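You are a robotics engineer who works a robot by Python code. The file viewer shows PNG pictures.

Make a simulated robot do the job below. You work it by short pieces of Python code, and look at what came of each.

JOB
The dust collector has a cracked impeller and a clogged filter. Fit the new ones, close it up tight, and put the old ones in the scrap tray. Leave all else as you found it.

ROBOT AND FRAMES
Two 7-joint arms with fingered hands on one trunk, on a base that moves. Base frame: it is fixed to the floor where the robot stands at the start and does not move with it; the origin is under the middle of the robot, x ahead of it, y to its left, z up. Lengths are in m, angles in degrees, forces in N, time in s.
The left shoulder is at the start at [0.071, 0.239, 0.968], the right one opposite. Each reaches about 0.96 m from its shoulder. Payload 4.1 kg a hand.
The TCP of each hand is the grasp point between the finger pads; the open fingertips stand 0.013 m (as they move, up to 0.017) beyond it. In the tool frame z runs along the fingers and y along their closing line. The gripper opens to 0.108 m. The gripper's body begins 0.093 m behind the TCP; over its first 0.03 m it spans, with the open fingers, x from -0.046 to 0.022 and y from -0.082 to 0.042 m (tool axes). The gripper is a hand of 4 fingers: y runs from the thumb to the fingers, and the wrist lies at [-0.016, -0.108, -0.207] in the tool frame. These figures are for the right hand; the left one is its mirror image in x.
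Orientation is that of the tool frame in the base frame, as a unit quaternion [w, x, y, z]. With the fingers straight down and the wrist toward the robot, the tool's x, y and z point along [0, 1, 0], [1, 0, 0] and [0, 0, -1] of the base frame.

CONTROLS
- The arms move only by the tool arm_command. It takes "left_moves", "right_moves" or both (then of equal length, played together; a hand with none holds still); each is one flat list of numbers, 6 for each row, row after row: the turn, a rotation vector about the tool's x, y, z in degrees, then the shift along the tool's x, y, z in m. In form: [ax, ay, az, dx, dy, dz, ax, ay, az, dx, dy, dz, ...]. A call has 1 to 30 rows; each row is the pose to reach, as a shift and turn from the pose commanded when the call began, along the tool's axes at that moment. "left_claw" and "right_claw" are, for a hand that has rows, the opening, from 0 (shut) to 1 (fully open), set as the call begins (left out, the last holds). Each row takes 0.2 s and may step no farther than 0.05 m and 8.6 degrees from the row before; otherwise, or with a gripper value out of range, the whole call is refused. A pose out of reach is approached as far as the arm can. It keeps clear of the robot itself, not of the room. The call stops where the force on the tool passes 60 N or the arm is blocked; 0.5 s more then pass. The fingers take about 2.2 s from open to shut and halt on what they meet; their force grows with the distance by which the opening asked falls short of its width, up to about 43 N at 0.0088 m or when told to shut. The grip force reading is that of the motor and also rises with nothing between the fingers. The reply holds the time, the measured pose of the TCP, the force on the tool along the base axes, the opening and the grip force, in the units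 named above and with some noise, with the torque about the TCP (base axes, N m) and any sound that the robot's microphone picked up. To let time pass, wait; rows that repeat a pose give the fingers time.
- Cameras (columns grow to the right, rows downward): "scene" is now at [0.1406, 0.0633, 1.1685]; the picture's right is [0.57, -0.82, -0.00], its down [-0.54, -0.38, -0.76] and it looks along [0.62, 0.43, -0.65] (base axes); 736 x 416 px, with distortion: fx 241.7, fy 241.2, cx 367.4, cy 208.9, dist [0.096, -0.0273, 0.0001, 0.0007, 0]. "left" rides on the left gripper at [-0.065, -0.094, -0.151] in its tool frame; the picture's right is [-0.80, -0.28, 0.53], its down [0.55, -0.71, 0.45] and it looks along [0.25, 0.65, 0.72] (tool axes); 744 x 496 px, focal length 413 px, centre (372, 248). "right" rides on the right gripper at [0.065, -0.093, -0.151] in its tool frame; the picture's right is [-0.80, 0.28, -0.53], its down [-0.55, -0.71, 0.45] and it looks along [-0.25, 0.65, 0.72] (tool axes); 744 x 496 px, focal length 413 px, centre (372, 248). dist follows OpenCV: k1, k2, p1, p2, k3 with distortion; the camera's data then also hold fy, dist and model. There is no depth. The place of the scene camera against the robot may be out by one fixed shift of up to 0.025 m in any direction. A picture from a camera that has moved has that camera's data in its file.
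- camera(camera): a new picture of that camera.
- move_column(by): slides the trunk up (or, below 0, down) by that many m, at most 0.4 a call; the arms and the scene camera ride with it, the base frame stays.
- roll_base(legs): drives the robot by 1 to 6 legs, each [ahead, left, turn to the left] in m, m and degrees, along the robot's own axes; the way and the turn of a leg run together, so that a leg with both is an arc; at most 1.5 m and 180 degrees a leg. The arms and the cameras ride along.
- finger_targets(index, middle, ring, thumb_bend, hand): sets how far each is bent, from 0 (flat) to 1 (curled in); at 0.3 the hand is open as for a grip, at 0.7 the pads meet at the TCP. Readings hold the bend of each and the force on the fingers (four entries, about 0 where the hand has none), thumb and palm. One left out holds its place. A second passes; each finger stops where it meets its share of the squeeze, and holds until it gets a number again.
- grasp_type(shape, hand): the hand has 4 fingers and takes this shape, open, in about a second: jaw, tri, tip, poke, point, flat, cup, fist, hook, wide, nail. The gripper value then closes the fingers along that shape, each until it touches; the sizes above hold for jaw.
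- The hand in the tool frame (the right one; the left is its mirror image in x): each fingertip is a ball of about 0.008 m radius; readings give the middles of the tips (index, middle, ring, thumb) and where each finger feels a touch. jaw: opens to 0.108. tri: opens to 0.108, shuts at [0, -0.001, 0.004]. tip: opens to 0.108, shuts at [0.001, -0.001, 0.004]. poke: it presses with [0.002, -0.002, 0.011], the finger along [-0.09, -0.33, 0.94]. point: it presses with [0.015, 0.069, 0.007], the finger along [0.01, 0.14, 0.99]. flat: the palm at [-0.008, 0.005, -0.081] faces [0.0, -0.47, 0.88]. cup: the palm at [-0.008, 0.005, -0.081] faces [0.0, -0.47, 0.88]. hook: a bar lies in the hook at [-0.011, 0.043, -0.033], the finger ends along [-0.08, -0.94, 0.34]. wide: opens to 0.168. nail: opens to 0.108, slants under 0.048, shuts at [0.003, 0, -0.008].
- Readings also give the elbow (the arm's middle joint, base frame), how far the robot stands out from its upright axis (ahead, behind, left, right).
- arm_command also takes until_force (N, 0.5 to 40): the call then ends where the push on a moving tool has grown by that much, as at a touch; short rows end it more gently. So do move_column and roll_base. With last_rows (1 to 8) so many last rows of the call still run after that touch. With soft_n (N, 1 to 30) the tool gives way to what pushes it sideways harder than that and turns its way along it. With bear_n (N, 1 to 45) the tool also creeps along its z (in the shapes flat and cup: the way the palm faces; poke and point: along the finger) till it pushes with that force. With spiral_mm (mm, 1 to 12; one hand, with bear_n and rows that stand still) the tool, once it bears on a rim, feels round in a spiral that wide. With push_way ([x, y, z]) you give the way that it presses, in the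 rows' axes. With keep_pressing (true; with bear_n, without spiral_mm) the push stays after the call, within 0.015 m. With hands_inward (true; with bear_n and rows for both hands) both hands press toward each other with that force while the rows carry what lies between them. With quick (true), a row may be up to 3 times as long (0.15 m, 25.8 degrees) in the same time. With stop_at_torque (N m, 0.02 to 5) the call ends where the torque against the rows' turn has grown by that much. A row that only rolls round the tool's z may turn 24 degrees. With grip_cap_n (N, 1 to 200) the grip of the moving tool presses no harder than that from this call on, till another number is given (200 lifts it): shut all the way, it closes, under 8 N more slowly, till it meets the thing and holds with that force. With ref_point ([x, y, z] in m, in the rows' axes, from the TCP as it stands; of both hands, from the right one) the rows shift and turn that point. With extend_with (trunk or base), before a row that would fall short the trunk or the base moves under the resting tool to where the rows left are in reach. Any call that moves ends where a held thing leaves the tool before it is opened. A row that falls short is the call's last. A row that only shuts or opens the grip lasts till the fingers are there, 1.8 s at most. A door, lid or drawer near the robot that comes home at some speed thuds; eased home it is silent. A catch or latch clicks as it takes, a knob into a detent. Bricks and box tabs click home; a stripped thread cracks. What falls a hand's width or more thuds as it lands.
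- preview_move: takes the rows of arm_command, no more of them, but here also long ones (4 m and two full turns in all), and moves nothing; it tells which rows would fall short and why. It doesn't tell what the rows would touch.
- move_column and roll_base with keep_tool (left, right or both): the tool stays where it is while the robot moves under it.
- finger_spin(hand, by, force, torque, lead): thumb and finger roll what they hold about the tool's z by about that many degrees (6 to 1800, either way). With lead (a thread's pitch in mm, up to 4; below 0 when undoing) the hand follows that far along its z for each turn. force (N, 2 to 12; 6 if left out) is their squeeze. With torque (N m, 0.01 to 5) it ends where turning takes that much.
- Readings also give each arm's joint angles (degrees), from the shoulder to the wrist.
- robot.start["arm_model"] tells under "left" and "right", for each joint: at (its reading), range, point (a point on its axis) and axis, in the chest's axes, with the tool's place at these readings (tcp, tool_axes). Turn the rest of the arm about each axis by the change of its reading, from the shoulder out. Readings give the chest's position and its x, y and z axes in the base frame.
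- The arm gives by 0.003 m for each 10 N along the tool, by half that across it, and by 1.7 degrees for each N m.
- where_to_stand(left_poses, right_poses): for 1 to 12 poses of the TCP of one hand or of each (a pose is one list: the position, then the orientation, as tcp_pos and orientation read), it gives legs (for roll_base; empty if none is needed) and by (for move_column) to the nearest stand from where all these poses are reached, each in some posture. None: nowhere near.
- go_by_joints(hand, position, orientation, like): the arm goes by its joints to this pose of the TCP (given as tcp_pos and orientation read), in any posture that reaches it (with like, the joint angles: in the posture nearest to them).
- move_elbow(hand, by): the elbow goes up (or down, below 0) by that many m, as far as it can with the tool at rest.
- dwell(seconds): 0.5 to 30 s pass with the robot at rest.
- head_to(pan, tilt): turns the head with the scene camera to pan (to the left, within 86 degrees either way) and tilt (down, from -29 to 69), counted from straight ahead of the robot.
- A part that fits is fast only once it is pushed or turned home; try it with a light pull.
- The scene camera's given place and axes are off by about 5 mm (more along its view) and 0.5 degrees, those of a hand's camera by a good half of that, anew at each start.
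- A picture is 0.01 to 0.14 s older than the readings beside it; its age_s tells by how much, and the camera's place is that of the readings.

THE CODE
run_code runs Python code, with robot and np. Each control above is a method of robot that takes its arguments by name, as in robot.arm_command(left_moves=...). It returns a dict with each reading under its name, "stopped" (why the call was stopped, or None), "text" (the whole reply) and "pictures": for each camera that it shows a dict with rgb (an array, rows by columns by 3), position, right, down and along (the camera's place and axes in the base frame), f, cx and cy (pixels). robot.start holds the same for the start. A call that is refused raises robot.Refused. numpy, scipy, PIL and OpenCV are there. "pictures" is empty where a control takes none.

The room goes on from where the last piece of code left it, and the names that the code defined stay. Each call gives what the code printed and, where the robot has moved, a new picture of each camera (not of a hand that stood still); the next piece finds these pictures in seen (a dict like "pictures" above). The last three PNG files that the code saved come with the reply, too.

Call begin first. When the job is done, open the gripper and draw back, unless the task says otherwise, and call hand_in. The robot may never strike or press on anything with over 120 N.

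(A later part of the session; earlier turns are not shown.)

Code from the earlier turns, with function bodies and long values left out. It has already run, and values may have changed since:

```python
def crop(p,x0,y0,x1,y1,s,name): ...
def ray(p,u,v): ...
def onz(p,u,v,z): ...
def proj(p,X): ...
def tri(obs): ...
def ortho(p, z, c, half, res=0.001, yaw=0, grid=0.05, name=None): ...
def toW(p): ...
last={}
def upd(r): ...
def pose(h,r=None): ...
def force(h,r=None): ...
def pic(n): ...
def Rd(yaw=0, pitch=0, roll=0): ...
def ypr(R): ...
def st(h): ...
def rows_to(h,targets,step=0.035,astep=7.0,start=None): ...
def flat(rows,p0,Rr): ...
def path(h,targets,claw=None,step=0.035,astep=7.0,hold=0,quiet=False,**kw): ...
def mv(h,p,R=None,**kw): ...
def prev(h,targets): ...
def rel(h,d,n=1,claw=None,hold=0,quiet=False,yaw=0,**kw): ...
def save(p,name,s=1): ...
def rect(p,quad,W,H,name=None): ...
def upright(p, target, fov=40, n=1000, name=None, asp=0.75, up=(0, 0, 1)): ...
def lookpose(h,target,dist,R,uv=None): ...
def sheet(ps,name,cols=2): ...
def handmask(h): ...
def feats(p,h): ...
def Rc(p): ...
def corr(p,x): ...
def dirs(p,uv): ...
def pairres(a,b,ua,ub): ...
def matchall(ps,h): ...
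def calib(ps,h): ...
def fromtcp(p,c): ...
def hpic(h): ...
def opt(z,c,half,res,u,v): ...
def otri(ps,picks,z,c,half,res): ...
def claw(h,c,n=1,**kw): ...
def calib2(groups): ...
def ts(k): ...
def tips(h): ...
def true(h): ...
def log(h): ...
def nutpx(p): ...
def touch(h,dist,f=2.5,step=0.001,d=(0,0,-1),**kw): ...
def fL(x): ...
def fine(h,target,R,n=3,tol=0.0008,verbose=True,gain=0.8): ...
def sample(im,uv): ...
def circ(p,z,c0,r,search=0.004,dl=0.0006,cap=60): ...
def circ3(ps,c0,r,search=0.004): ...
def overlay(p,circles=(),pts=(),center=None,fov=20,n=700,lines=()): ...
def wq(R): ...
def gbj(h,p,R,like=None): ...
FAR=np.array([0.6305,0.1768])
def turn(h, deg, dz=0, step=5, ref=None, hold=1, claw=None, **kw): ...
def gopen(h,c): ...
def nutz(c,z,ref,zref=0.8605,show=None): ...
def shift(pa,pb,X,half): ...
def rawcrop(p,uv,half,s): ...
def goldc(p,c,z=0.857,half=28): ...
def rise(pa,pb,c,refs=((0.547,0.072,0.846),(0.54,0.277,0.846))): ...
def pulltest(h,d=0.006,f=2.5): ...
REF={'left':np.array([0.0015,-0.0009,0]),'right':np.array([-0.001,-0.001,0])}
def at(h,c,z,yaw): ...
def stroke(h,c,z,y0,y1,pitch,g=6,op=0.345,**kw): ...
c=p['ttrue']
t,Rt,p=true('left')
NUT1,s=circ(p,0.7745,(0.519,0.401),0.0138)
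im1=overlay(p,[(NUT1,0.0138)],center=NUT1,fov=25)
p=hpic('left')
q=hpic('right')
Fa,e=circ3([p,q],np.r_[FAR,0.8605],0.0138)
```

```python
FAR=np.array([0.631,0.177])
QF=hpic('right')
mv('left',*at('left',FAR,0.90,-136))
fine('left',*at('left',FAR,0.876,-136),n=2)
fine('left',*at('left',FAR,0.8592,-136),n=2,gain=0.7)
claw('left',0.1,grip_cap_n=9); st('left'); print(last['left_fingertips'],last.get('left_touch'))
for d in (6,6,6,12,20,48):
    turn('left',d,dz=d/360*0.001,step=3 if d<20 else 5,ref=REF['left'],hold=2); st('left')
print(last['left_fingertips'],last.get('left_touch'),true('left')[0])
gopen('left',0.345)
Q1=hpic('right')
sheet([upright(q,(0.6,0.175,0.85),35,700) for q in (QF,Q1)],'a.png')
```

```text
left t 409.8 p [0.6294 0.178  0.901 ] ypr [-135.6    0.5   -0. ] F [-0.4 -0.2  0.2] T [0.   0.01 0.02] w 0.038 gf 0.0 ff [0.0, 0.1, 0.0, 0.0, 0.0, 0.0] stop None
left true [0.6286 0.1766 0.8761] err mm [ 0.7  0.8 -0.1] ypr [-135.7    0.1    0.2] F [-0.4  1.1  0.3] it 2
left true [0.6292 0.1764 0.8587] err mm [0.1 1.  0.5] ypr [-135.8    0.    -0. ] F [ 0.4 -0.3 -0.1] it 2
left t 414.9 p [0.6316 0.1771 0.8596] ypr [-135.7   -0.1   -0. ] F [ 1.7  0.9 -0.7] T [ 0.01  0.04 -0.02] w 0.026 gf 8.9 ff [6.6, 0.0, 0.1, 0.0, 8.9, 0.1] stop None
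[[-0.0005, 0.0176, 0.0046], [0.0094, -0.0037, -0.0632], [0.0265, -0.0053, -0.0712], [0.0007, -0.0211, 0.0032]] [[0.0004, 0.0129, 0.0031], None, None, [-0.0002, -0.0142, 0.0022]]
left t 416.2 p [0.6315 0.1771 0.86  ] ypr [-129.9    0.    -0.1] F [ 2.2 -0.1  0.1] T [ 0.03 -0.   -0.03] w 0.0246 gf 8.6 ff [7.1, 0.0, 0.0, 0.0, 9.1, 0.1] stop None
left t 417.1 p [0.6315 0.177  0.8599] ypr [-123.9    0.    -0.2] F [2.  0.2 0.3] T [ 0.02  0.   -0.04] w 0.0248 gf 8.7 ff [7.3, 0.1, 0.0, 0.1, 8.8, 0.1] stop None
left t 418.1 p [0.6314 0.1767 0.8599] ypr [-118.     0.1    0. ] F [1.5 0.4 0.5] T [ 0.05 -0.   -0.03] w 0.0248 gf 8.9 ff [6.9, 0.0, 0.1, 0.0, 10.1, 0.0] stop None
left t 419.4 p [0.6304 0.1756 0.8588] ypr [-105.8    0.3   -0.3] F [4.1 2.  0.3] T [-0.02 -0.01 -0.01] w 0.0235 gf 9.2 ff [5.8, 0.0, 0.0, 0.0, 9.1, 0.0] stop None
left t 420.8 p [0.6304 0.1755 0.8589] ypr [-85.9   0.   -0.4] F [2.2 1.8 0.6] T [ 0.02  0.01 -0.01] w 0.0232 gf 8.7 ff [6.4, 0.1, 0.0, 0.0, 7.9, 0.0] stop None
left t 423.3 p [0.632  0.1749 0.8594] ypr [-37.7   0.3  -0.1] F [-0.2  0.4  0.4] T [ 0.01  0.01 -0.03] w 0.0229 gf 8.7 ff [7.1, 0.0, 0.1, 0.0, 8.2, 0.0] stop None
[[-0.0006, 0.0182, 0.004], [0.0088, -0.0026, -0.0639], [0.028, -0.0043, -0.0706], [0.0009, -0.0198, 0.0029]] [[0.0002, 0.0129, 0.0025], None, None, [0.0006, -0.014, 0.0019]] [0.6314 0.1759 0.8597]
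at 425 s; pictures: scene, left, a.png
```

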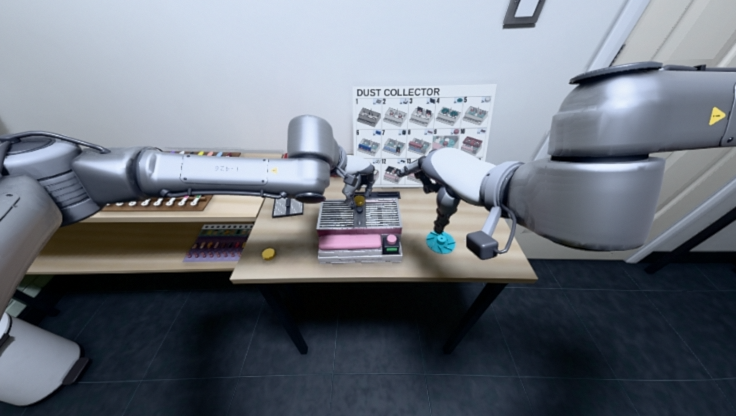

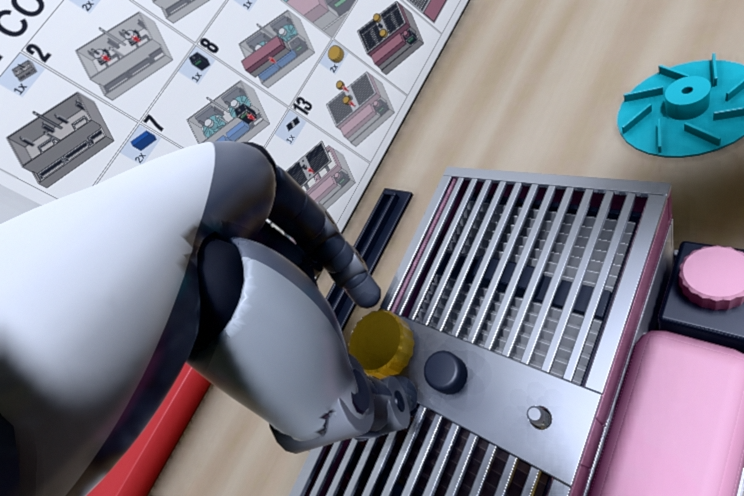

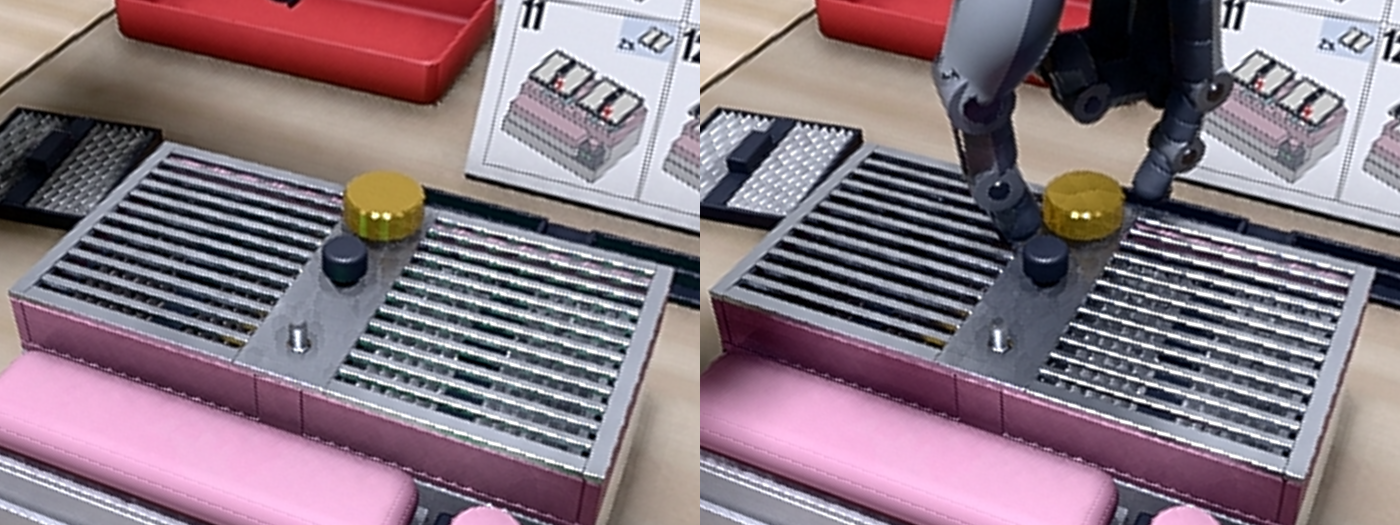

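```python
QF=Q1; z=0.8595; nF=1
for i in range(16):
    stroke('left',FAR,z,-138,-38,1.0e-3,op=None,g=7); z+=0.00028; nF+=1
    if nF>=11 and pulltest('left',f=3): break
    gopen('left',0.345)
    q=hpic('right'); print('   rise',nF,rise(QF,q,FAR))
q=hpic('right'); upright(q,np.r_[FAR,0.86],15,700,'a.png');
```

```text
z0 0.8598 z1 0.8597 yaw -38 w 0.0254 0.0249 gf 7.1 tipy -1.7 F0 [1.2 1.9 0.2] F1 [-0.9  0.4 -0.1] Tz -0.02  
   rise 2 (0.04, array([0., 0.]), 1.02)
z0 0.8609 z1 0.8623 yaw -38 w 0.025 0.0259 gf 2.8 tipy 0.3 F0 [-0.2  1.4  0.6] F1 [-2.1  1.2 -0.5] Tz -0.02  
   rise 3 (0.47, array([0., 0.]), 0.99)
z0 0.8596 z1 0.8601 yaw -38 w 0.0276 0.0257 gf 6.7 tipy -1.7 F0 [-0.2  0.4  0.4] F1 [-0.4 -2.9 -0.1] Tz 0.0  
   rise 4 (0.11, array([0., 0.]), 1.06)
z0 0.8601 z1 0.8613 yaw -38 w 0.0238 0.0233 gf 5.5 tipy -1.1 F0 [ 0.5 -0.1 -1.3] F1 [ 0.9 -2.1 -0.2] Tz -0.03  
   rise 5 (1.12, array([0., 0.]), 0.99)
z0 0.8603 z1 0.8604 yaw -38 w 0.0225 0.0217 gf 6.4 tipy -1.1 F0 [0.  0.  0.3] F1 [ 0.9 -1.6  1.4] Tz -0.03  
   rise 6 (0.78, array([-0.125,  0.   ]), 1.05)
z0 0.8602 z1 0.8601 yaw -38 w 0.0226 0.0212 gf 6.8 tipy -1.8 F0 [-1.6 -1.1  0.7] F1 [ 1.7 -4.9  0.5] Tz -0.03  
   rise 7 (1.29, array([-0.25,  0.  ]), 1.02)
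z0 0.8606 z1 0.8605 yaw -38 w 0.0229 0.0242 gf 7.4 tipy -0.4 F0 [0.7 0.2 0. ] F1 [-1.5 -2.1 -0.6] Tz -0.06  
   rise 8 (1.52, array([-0.125,  0.   ]), 1.03)
z0 0.8619 z1 0.8623 yaw -38 w 0.0226 0.0226 gf 7.4 tipy -1.5 F0 [-0.5  0.6  0. ] F1 [ 0.1 -2.   0.3] Tz 0.0  
   rise 9 (2.07, array([-0.125,  0.125]), 1.0)
z0 0.8621 z1 0.8613 yaw -38 w 0.0207 0.0217 gf 7.5 tipy -1.2 F0 [-1.  -0.5  0. ] F1 [-0.8 -2.9  0.4] Tz -0.03  
   rise 10 (1.53, array([0., 0.]), 1.07)
z0 0.8623 z1 0.8621 yaw -38 w 0.0247 0.0243 gf 7.2 tipy -1.3 F0 [-1.  -0.7 -0.2] F1 [-1.3 -0.8 -0.3] Tz -0.04  
   pull 4.1 F [-1.4 -0.6  4.2] w 0.0256 gf 5.4 stopped
   rise 11 (2.33, array([-0.375,  0.125]), 1.02)
z0 0.8624 z1 0.8620 yaw -38 w 0.0259 0.0267 gf 3.2 tipy -0.9 F0 [2.  2.5 1.3] F1 [-0.4  1.7  0.7] Tz 0.0  
   pull 7.2 F [0.3 0.1 0.7] w 0.0262 gf 3.1 FREE?
at 561 s; pictures: scene, left, a.png
```

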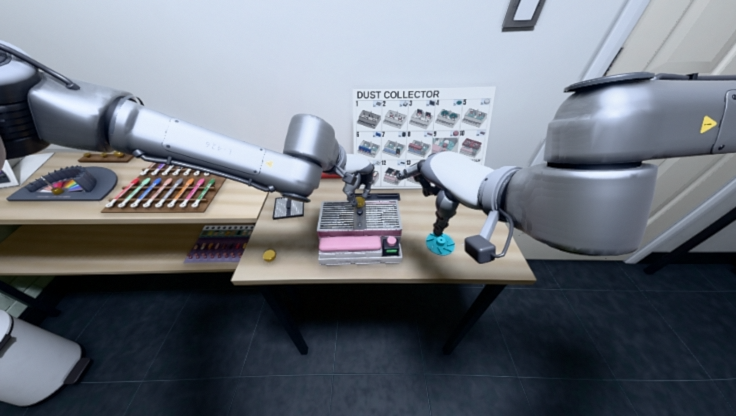

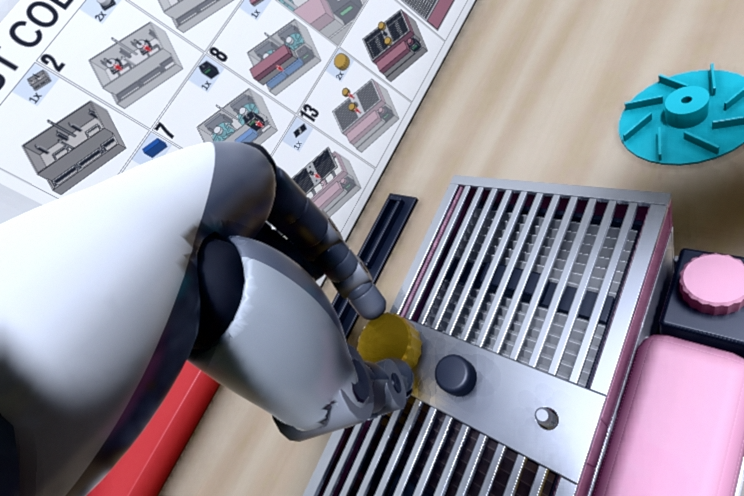

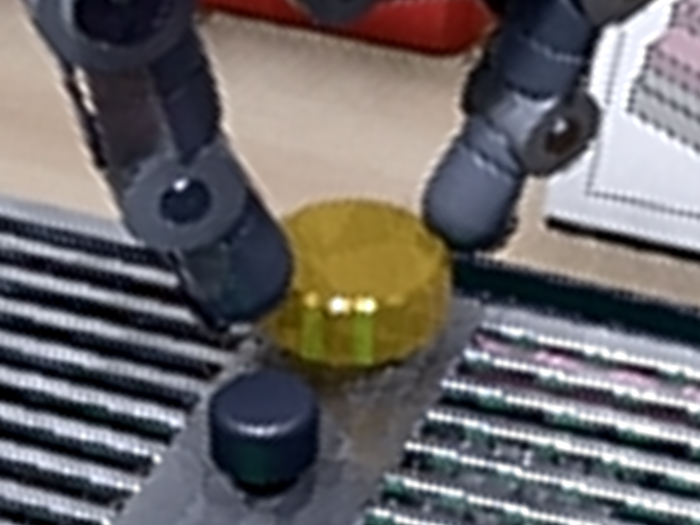

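```python
gopen('left',0.345)
q=hpic('right'); print(rise(QF,q,FAR))
p=hpic('left'); im0=upright(q,np.r_[FAR,0.86],15,700)
def pulltest(h,d=0.006,f=2.5):
    t0=true(h)[0]; k0=last.get(h+'_touch')
    r=rel(h,(0,0,d),n=int(round(d/0.0007)),until_force=f,quiet=True)
    t1=true(h)[0]; print('   pull',round((t1-t0)[2]*1000,1),'F',force(h).round(1),'w',last[h+'_grip_width'],'gf',last[h+'_gripper_force'],'stopped' if r['stopped'] else 'FREE?',[x[2] for x in (k0 or []) if x],[x[2] for x in (last.get(h+'_touch') or []) if x])
    return not r['stopped']
z=0.8612
for i in range(4):
    stroke('left',FAR,z,-138,-38,1.0e-3,op=None,g=7); z+=0.0002; nF+=1
    if pulltest('left',f=2.5): break
    gopen('left',0.345)
    q=hpic('right'); print('   rise',nF,rise(QF,q,FAR))
q=hpic('right'); sheet([im0,upright(q,np.r_[FAR,0.86],15,700)],'a.png');
```

```text
(3.74, array([-0.125,  0.   ]), 0.89)
z0 0.8613 z1 0.8608 yaw -38 w 0.0273 0.0277 gf 7.7 tipy -0.6 F0 [0.5 1.1 0.3] F1 [-0.2  0.7  0.5] Tz -0.07  
   pull 0.2 F [-0.1  0.3 -0.1] w 0.0276 gf 7.0 stopped [0.0026, 0.0018] [0.0033, 0.0017]
   rise 13 (4.99, array([-0.125,  0.   ]), 0.83)
z0 0.8616 z1 0.8614 yaw -38 w 0.0249 0.0217 gf 6.1 tipy -0.9 F0 [1.  1.  1.2] F1 [-0.6 -2.4  0.1] Tz -0.04  
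   pull 0.1 F [-1.3 -3.2  0.4] w 0.0212 gf 7.0 stopped [0.0041, 0.0022] [0.0043, 0.0011]
   rise 14 (2.78, array([-0.125,  0.125]), 1.06)
z0 0.8621 z1 0.8612 yaw -38 w 0.0193 0.0192 gf 6.8 tipy -1.8 F0 [ 0.3 -1.1 -0.4] F1 [-0.4 -3.4  0. ] Tz 0.0  
   pull -0.1 F [-0.5 -3.7 -0.4] w 0.0205 gf 6.9 stopped [0.0055, 0.0026] [0.0042, 0.0018]
   rise 15 (2.85, array([-0.125,  0.   ]), 1.07)
z0 0.8604 z1 0.8628 yaw -38 w 0.0234 0.0231 gf 7.1 tipy -1.9 F0 [-1.3 -3.2 -0.4] F1 [-0.6 -2.7 -0.2] Tz 0.01  
   pull 3.7 F [-0.6  0.1 -0.4] w 0.0234 gf 5.9 FREE? [0.0039, 0.0026] [0.0039, 0.0017]
at 617 s; pictures: scene, left, a.png
```

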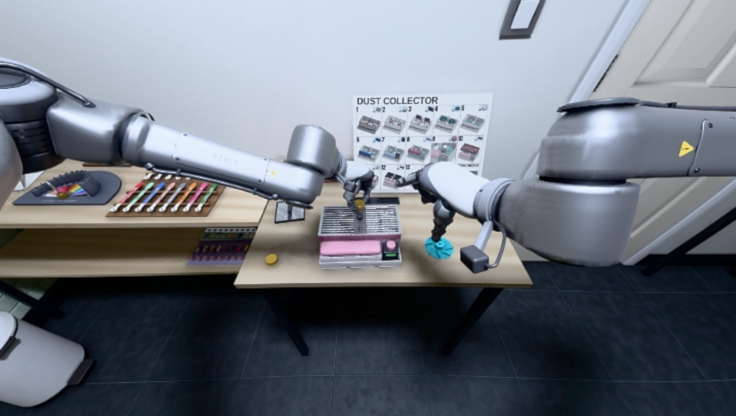

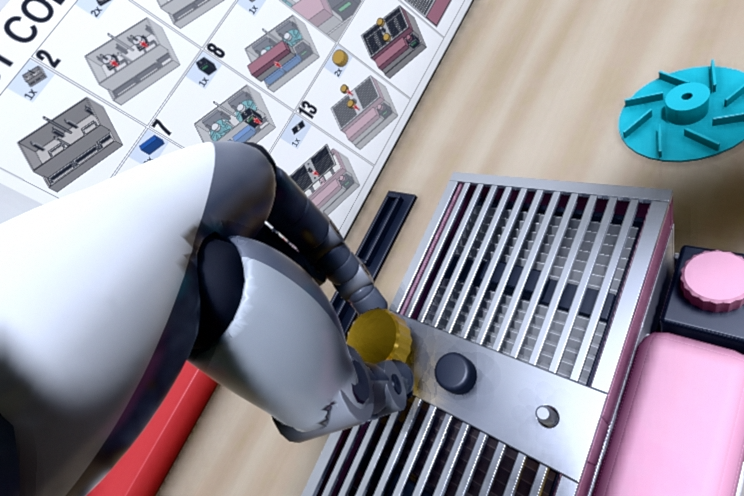

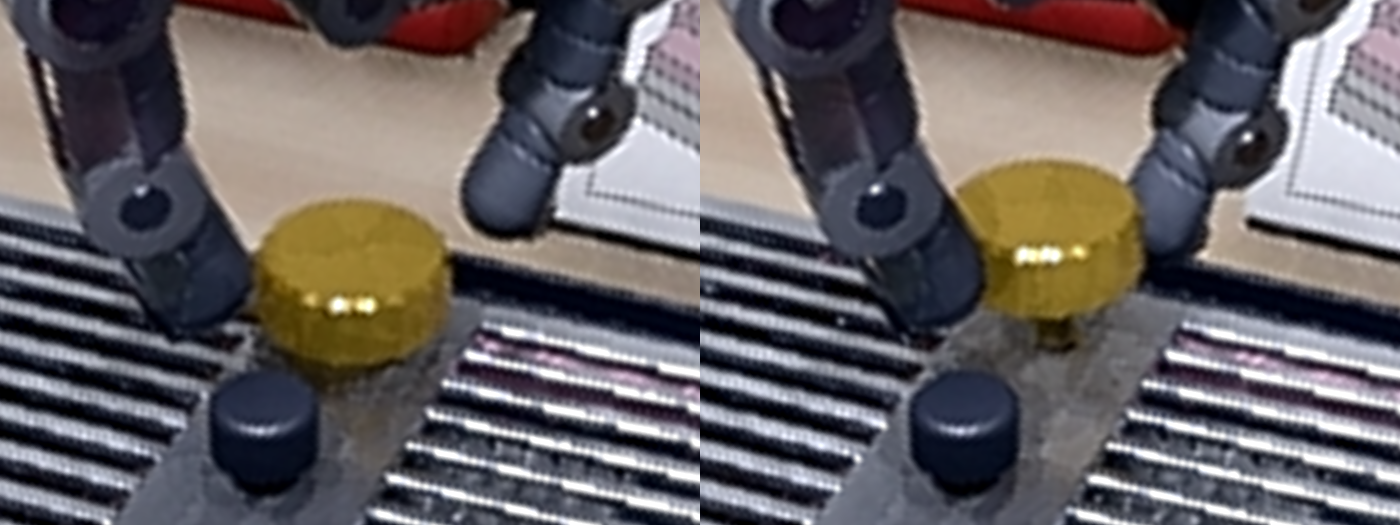

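```python
rel('left',(0,0,0.03),n=10)
path('left',[((0.62,0.25,0.92),Rd(-45)),((0.567,0.44,0.92),Rd(-45)),((0.567,0.44,0.80),Rd(-45))],step=0.02,astep=4)
fine('left',(0.567,0.44,0.785),Rd(-45),n=1)
touch('left',0.018,2.0)
t,Rt,p=true('left'); print(t,last['left_joint angles'],last['chest position'])
if t[2]<0.778:
    gopen('left',0.345)
    rel('left',(0,0,0.04),n=5)
    p=hpic('left'); NUT2,s=circ(p,0.7745,t,0.0138); print(NUT2,s)
    mv('left',(0.56,0.42,0.95),Rd(-45))
```

```text
left t 619.6 p [0.6322 0.1756 0.8967] ypr [-37.8  -0.1  -0.1] F [-0.2 -0.2  0.3] T [0.04 0.01 0.01] w 0.0234 gf 7.3 ff [6.2, 0.0, 0.0, 0.1, 6.2, 0.1] stop None
left t 624.8 p [0.5688 0.4427 0.8022] ypr [-44.9   0.5   0.1] F [-0.4 -0.2 -1.1] T [-0.03 -0.03 -0.01] w 0.0208 gf 6.9 ff [6.2, 0.0, 0.1, 0.0, 6.0, 0.1] stop None
left true [0.5676 0.4387 0.784 ] err mm [-0.6  1.3  1. ] ypr [-45.    0.4   0.1] F [ 0.1 -0.3 -0.4] it 1
left t 628.8 p [0.5668 0.4411 0.7736] ypr [-44.9   0.4   0.2] F [0.4 0.4 0. ] T [-0.03 -0.01  0.02] w 0.0207 gf 7.4 ff [6.9, 0.1, 0.0, 0.1, 6.2, 0.0] stop stopped in row 14 (left hand): the force on the tool changed by as much as was asked; the commanded pose now lies on the row's line, as far along as the tool got
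[0.5666 0.4395 0.7734] [69.6, 79.2, -104.8, 119.1, 43.7, -17.5, 39.5] [-0.0565, 0.1403, 1.1337]
left t 631.8 p [0.5657 0.4395 0.8136] ypr [-44.9   0.4   0.2] F [ 0.  -0.7  0.3] T [0.03 0.03 0.01] w 0.0387 gf 0.1 ff [0.1, 0.0, 0.0, 0.0, 0.1, 0.0] stop None
[0.5646 0.441  0.7745] 5.848238523484991
left t 633.3 p [0.562  0.4191 0.9504] ypr [-44.8  -0.2   0.1] F [ 0.8 -0.2  0.8] T [ 0.01 -0.01  0.02] w 0.0386 gf 0.0 ff [0.1, 0.1, 0.0, 0.0, 0.0, 0.1] stop None
at 633 s; pictures: scene, left
```

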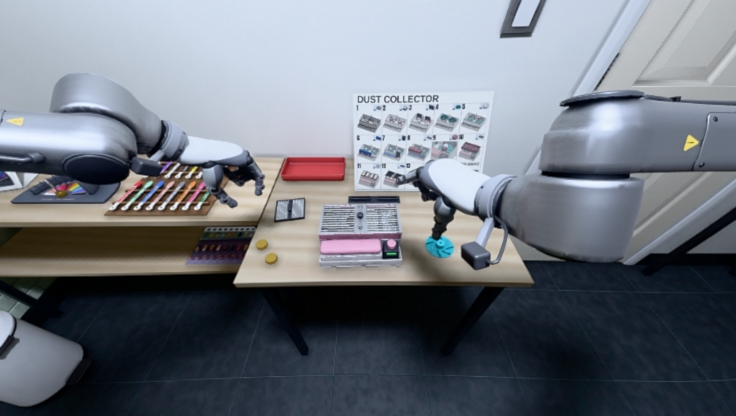

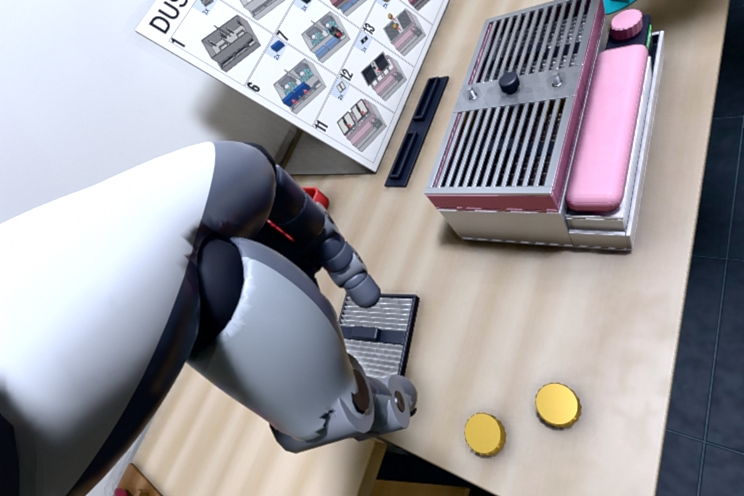

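```python
mv('left',(0.56,0.42,1.05),Rd(-50))
gbj('left',(0.56,0.42,1.05),Rd(-50),like=[56,60,-30,120,90,-85,20])
W1=[]
for y,pt,d in [(25,10,0.27),(20,-15,0.25),(-35,-5,0.26)]:
    R=Rd(y,pt); t=lookpose('right',(0.595,0.175,0.85),d,R)
    mv('right',t,R,hold=3); W1.append(hpic('right'))
print(last['right_joint angles'])
K,e=circ3(W1,(0.595,0.175,0.859),0.0074);print(K,e)
oG=(0.846,(0.595,0.175),(0.07,0.12),0.00035)
sheet([ortho(p,*oG,grid=0.02) for p in W1]+[ortho(W1[1],0.846,(0.595,0.175),(0.05,0.0857),0.00025,grid=0.01)[:400,:685]],'a.png')
```

```text
left t 634.3 p [0.5576 0.4204 1.049 ] ypr [-50.5   0.   -0.2] F [ 0.6 -0.8 -0.6] T [ 0.01  0.04 -0.02] w 0.0386 gf 0.0 ff [0.1, 0.0, 0.1, 0.0, 0.1, 0.0] stop None
left t 636.9 p [0.5607 0.4204 1.0507] ypr [-50.2   0.2  -0.1] F [-0.6 -0.7  0. ] T [-0.02  0.03 -0.02] w 0.0386 gf 0.0 ff [0.0, 0.0, 0.0, 0.0, 0.0, 0.0] stop None
[47.4, 72.6, -18.9, 125.2, 93.2, -78.6, 9.5]
right t 638.8 p [0.589  0.091  0.9365] ypr [25.   9.7 -0. ] F [-0.4 -1.   0.4] T [ 0.01  0.01 -0.01] w 0.1055 gf 0.1 ff [0.0, 0.0, 0.1, 0.1, 0.0, 0.0] stop None
right t 640.5 p [0.623  0.1071 0.9251] ypr [ 20.  -14.7   0.2] F [-0.4 -0.4 -0.5] T [-0.02 -0.01  0.01] w 0.1055 gf 0.0 ff [0.0, 0.0, 0.1, 0.0, 0.0, 0.0] stop None
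right t 642.7 p [0.5406 0.1224 0.9338] ypr [-35.1  -4.8   0.1] F [-0.3  0.1  0.2] T [-0.01  0.    0.  ] w 0.1055 gf 0.0 ff [0.0, 0.0, 0.1, 0.1, 0.0, 0.0] stop None
[92.3, 36.3, -77.8, 105.4, -111.2, 101.8, -59.2]
[0.5957 0.1752 0.8592] [0.0005, 0.0006, 0.001]
at 643 s; pictures: scene, right, left, a.png
```

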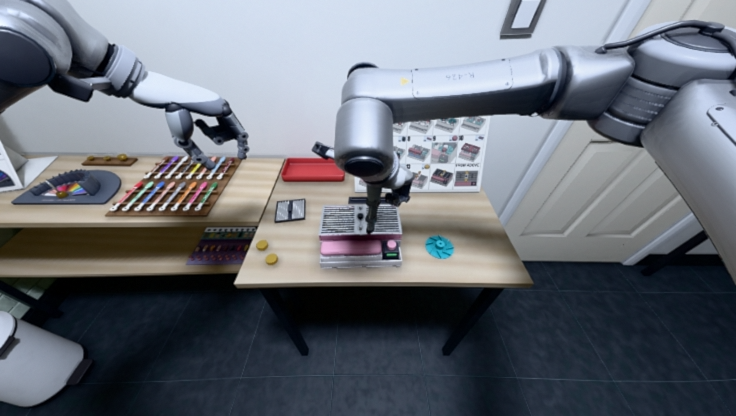

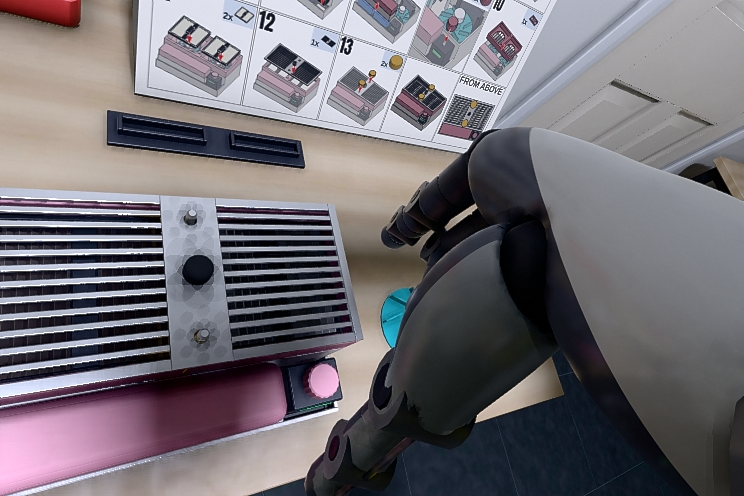

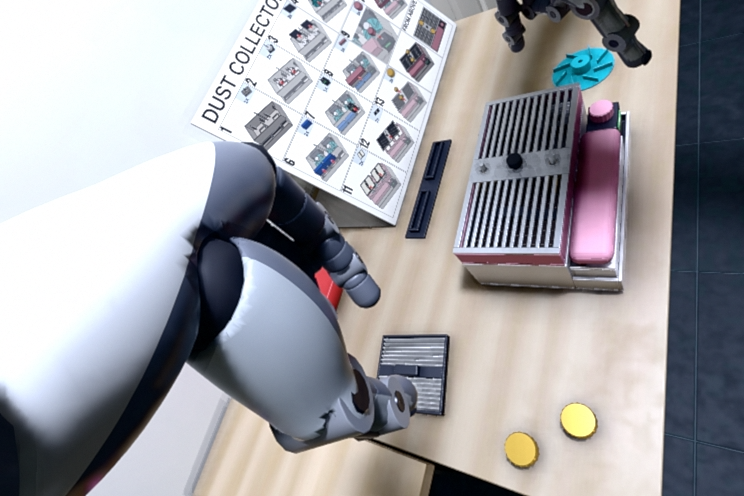

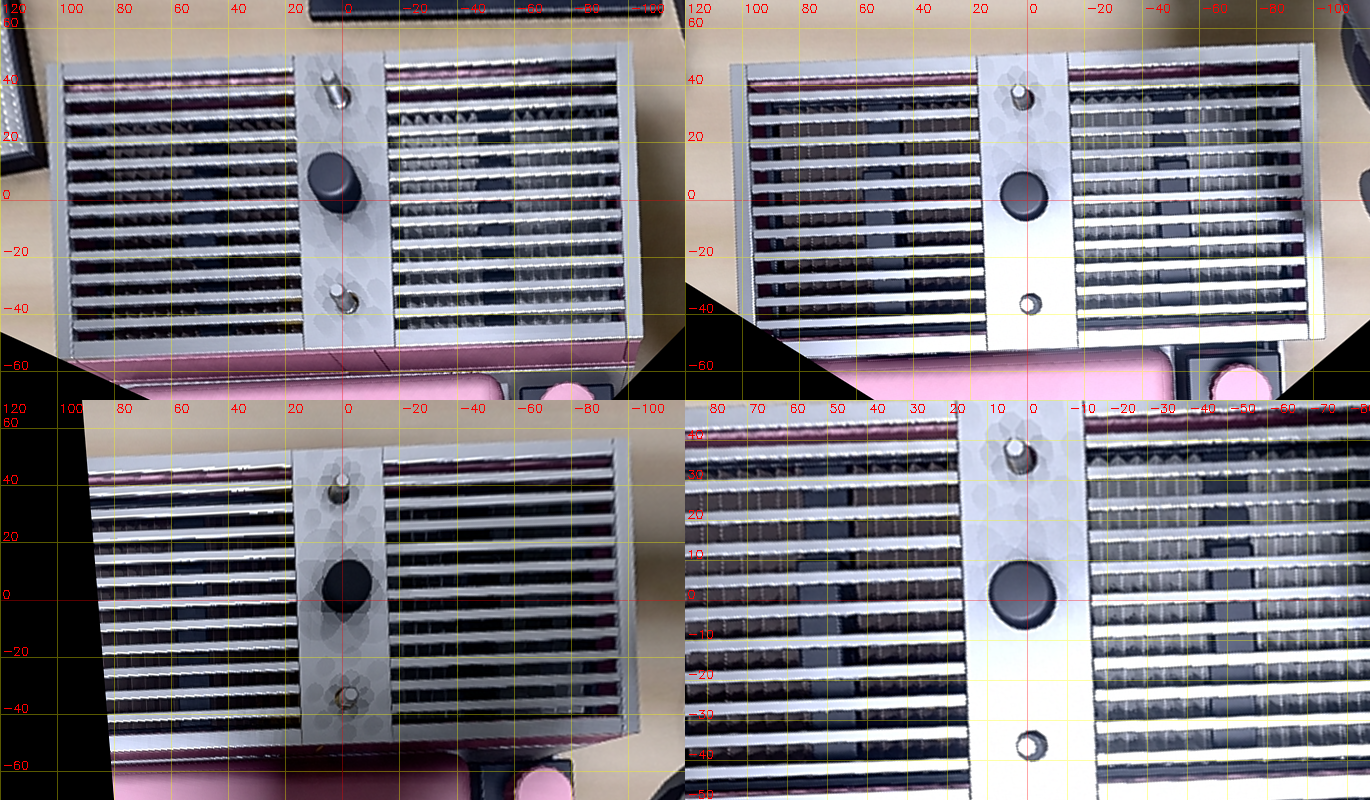

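```python
KN=np.array([0.5953,0.1754])
R=Rd(-60,20); t=lookpose('left',(0.595,0.19,0.85),0.36,R,uv=(520,280)); print(t); OBSL=(t,R)
mv('right',np.r_[KN,0.93],Rd(2),claw=0.24)
mv('left',t,R)
gopen('right',0.24); print(last['right_fingertips'])
REF['right']=np.array([0.0,-0.0005,0])
fine('right',*at('right',KN,0.878,2),n=3)
p=fine('right',*at('right',KN,0.8595,2),n=2,gain=0.7)
q=hpic('left')
sheet([upright(p,np.r_[KN,0.855],25,700),upright(q,np.r_[KN,0.855],15,700)],'a.png')
```

```text
[0.5878 0.3319 0.9837]
right t 644.4 p [0.5954 0.1754 0.9304] ypr [ 2.4  0.  -0.3] F [ 0.5 -0.2  0.2] T [-0.    0.02  0.  ] w 0.0299 gf 2.5 ff [0.0, 0.1, 0.1, 0.1, 0.1, 0.0] stop None
left t 645.7 p [0.5884 0.3319 0.9846] ypr [-59.9  19.9   0.1] F [ 0.1 -0.6 -0.2] T [ 0.01  0.01 -0.01] w 0.0386 gf 0.1 ff [0.0, 0.0, 0.0, 0.0, 0.0, 0.1] stop None
[[0.0, 0.0197, 0.0037], [-0.0085, -0.0044, -0.0507], [-0.0266, -0.0077, -0.0597], [-0.0007, -0.0219, 0.0037]]
right true [0.5961 0.1751 0.877 ] err mm [-0.3  0.3  1. ] ypr [ 2.3 -0.2 -0.1] F [-0.8 -0.1 -0.6] it 3
right true [0.5953 0.1771 0.8588] err mm [ 0.5 -1.7  0.7] ypr [ 2.3 -0.2 -0.1] F [ 0.2 -0.1  1.6] it 2
at 650 s; pictures: scene, right, left, a.png
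```

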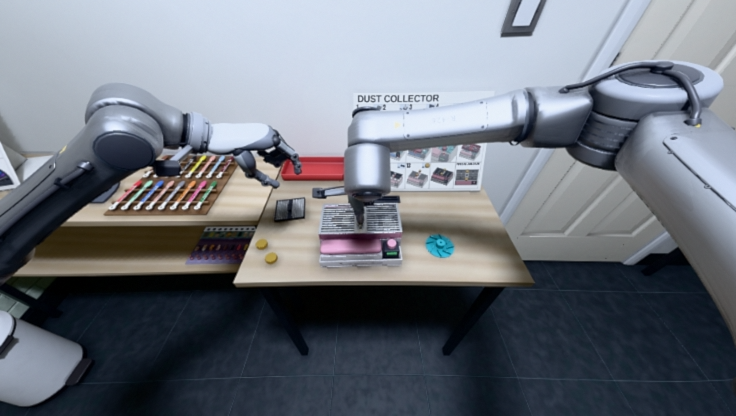

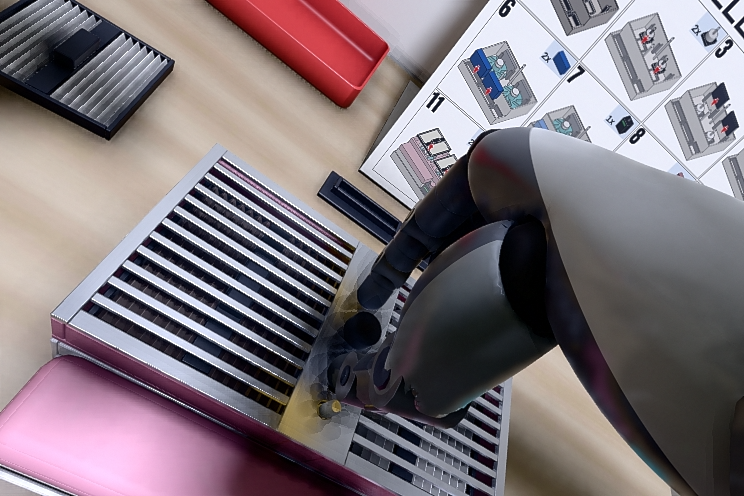

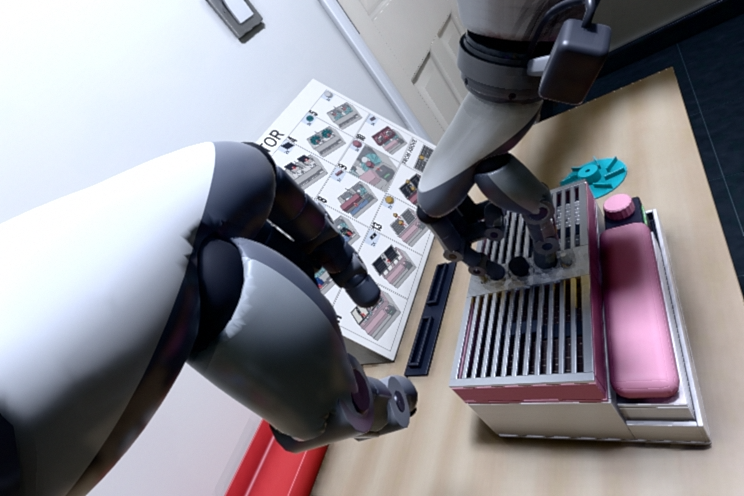

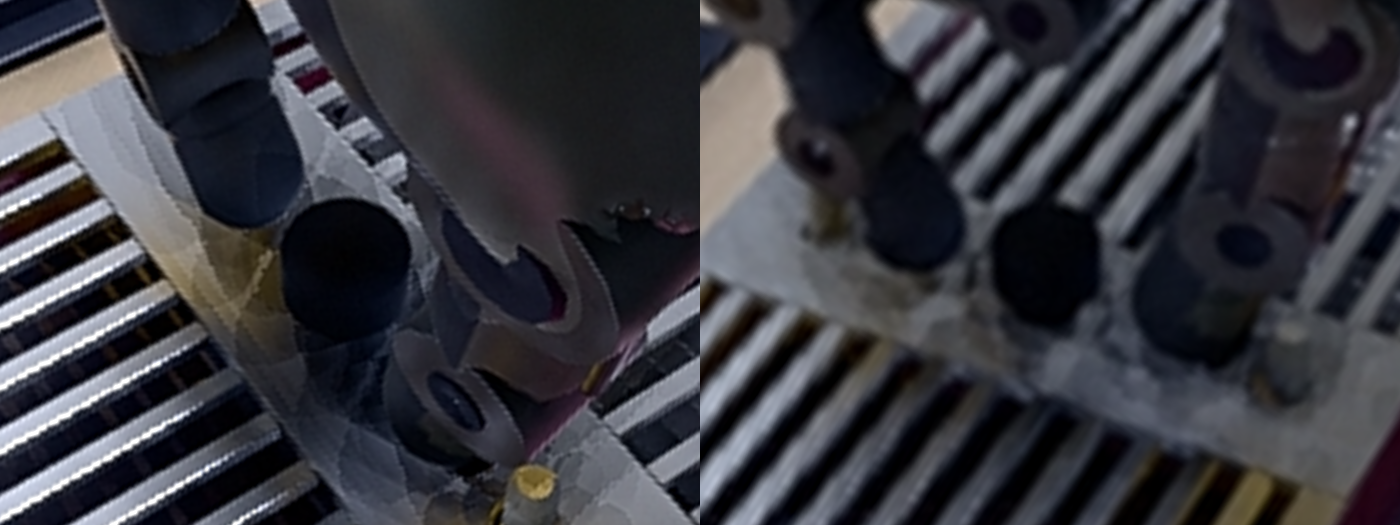

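```python
def intool(p,X): return (np.array(X)-p['ttrue'])@p['Rtrue']
def nudge(h,dt):
    return upd(robot.arm_command(**{h+'_moves':[0.,0.,0.]+[float(x) for x in dt]+[0.,0.,0.]+[float(x) for x in dt]}))
for i in range(3):
    p=hpic('right'); X,s=circ(p,0.859,KN,0.0072,0.003); k=intool(p,X); print(X,s,k*1000)
    if abs(k[0])<0.0007: break
    nudge('right',(k[0]*0.8,0,0))
im=overlay(p,[(X,0.0072)],center=X,fov=20)
claw('right',0.0,grip_cap_n=10); st('right'); claw('right',0.0); st('right'); print(last['right_fingertips'],last.get('right_touch'))
p=hpic('right');q=hpic('left')
sheet([im,upright(q,np.r_[KN,0.855],15,700)],'a.png')
```

```text
[0.5954 0.1756 0.859 ] 6.489445647338993 [-1.5428  0.01   -0.2405]
[0.5965 0.1747 0.859 ] 6.100094168692146 [-1.034   0.0833  0.9389]
[0.5983 0.1738 0.859 ] 6.402941804035996 [-0.6304  0.6592  1.741 ]
right t 652.0 p [0.5991 0.1752 0.86  ] ypr [ 2.2 -0.   0. ] F [ 1.3 -0.6  2.4] T [-0.02 -0.08  0.  ] w 0.0099 gf 0.0 ff [3.5, 0.1, 0.0, 0.0, 0.9, 0.1] stop None
right t 652.7 p [0.5993 0.1749 0.8596] ypr [ 2.2 -0.   0. ] F [ 0.  -1.7  2.9] T [ 0.02 -0.04  0.  ] w 0.009 gf 9.7 ff [12.8, 0.0, 0.0, 0.0, 9.8, 0.0] stop None
[[0.0013, 0.0111, 0.0043], [-0.0089, -0.0041, -0.0545], [-0.0276, -0.0087, -0.0628], [0.0002, -0.0148, 0.0028]] [[0.0026, 0.0079, 0.0067], None, None, [0.0014, -0.0085, 0.0038]]
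at 653 s; pictures: scene, right, a.png
```

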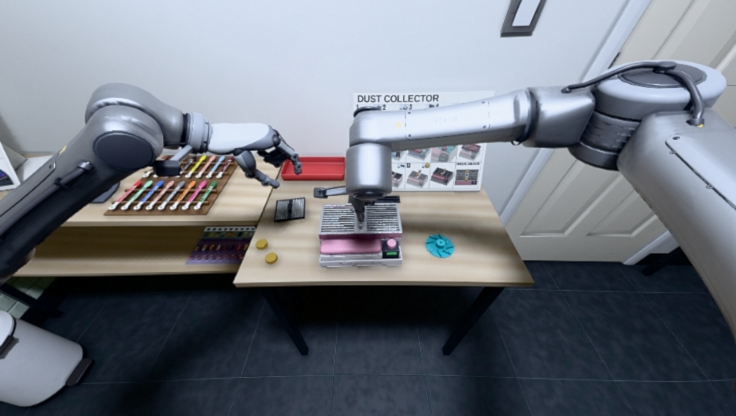

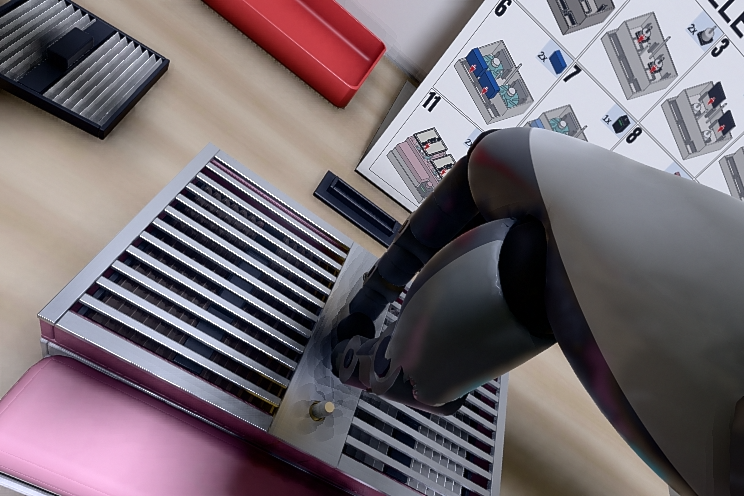

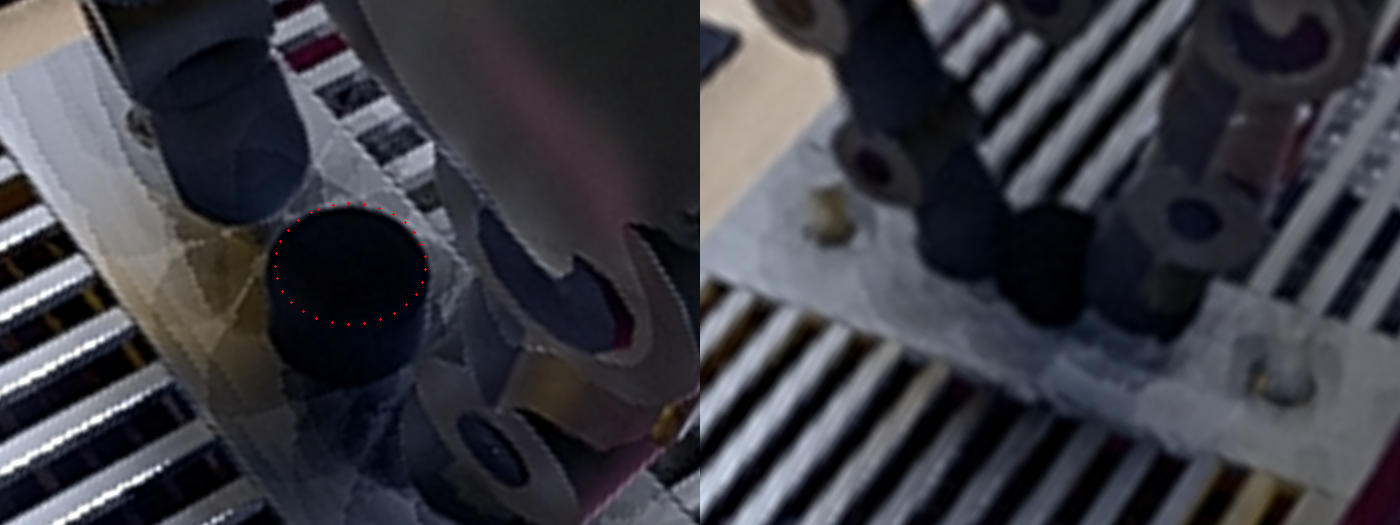

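```python
GP0=hpic('right'); print(GP0['ttrue'],ypr(GP0['Rtrue']))
r=rel('right',(0,0,0.02),n=20,until_force=7)
upd(robot.dwell(seconds=1)); st('right'); print(last['right_fingertips'],last.get('right_touch'))
GP1=hpic('right');q=hpic('left')
upright(q,np.r_[KN,0.855],45,1000,'a.png');
```

```text
[0.5972 0.1731 0.8611] [ 2.2342  0.0997 -0.1474]
right t 657.2 p [0.5989 0.1753 0.8781] ypr [ 2.2 -0.2 -0.1] F [ 0.   1.1 -1.5] T [0.04 0.01 0.  ] w 0.0066 gf 10.1 ff [10.3, 0.1, 0.1, 0.1, 10.4, 0.0] stop None
right t 658.2 p [0.5988 0.1752 0.8781] ypr [ 2.2 -0.2 -0.1] F [ 0.3 -0.6 -0.9] T [-0.02  0.01  0.01] w 0.0066 gf 10.2 ff [10.2, 0.1, 0.0, 0.1, 10.4, 0.0] stop None
[[0.0013, 0.0111, 0.0043], [-0.0093, -0.0031, -0.0633], [-0.0279, -0.0055, -0.071], [0.0001, -0.0152, 0.0036]] [[0.0019, 0.0069, 0.0052], None, None, [0.0016, -0.0095, 0.0032]]
at 658 s; pictures: scene, right, a.png
```

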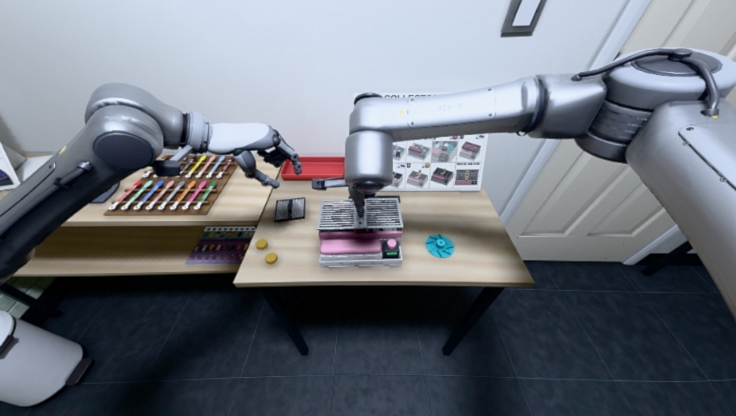

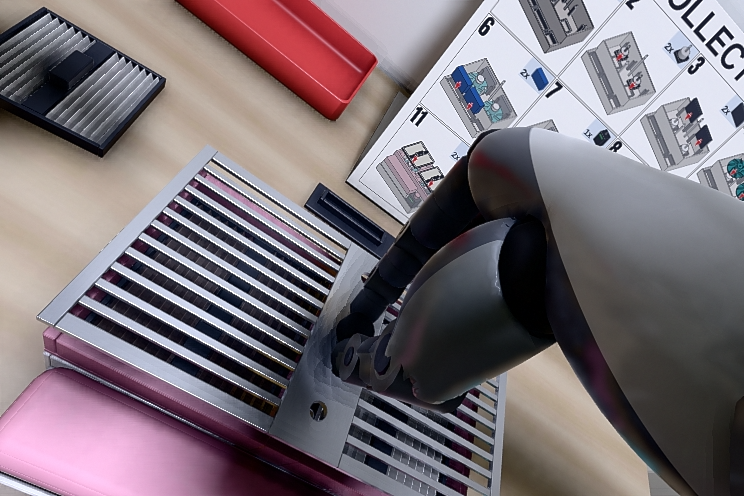

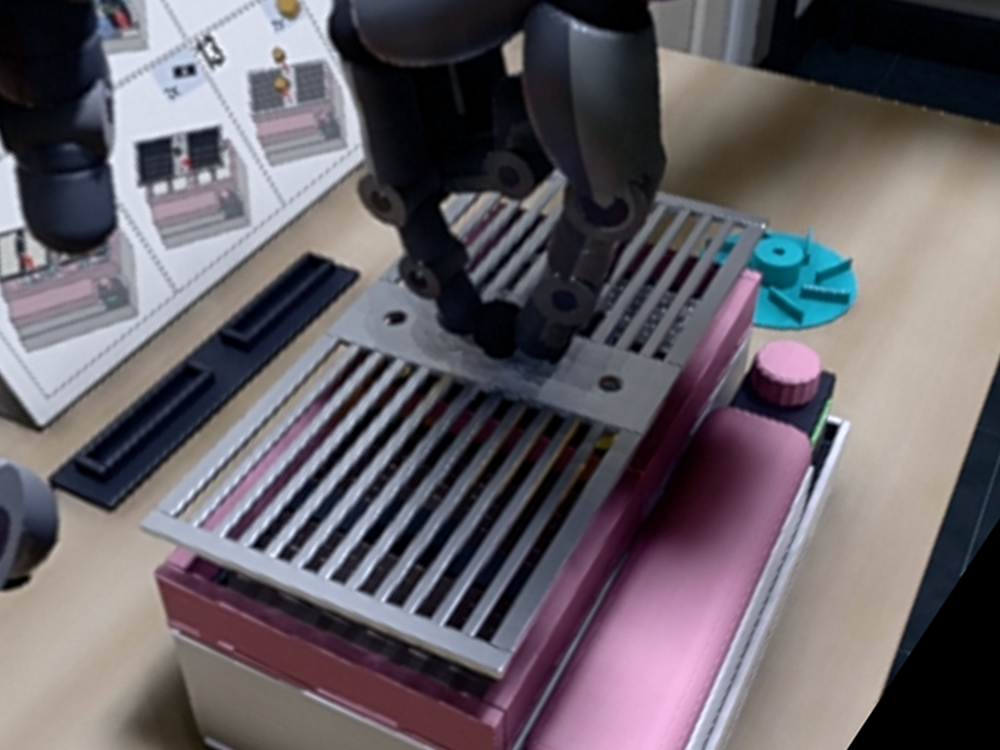

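```python
path('right',[((0.598,0.175,0.90),Rd(2)),((0.62,-0.075,0.90),Rd(2)),((0.718,-0.075,0.87),Rd(2)),((0.718,-0.075,0.795),Rd(2))],step=0.012,hold=2)
p=hpic('right'); print(p['ttrue'])
save(p,'a.png')
```

```text
right t 667.7 p [ 0.7178 -0.0744  0.7952] ypr [2.4 0.2 0.3] F [ 0.3 -1.1 -1.7] T [ 0.01 -0.01  0.  ] w 0.0075 gf 9.5 ff [10.2, 0.0, 0.1, 0.0, 10.4, 0.0] stop None
[ 0.7174 -0.0746  0.795 ]
at 668 s; pictures: scene, right, a.png
```

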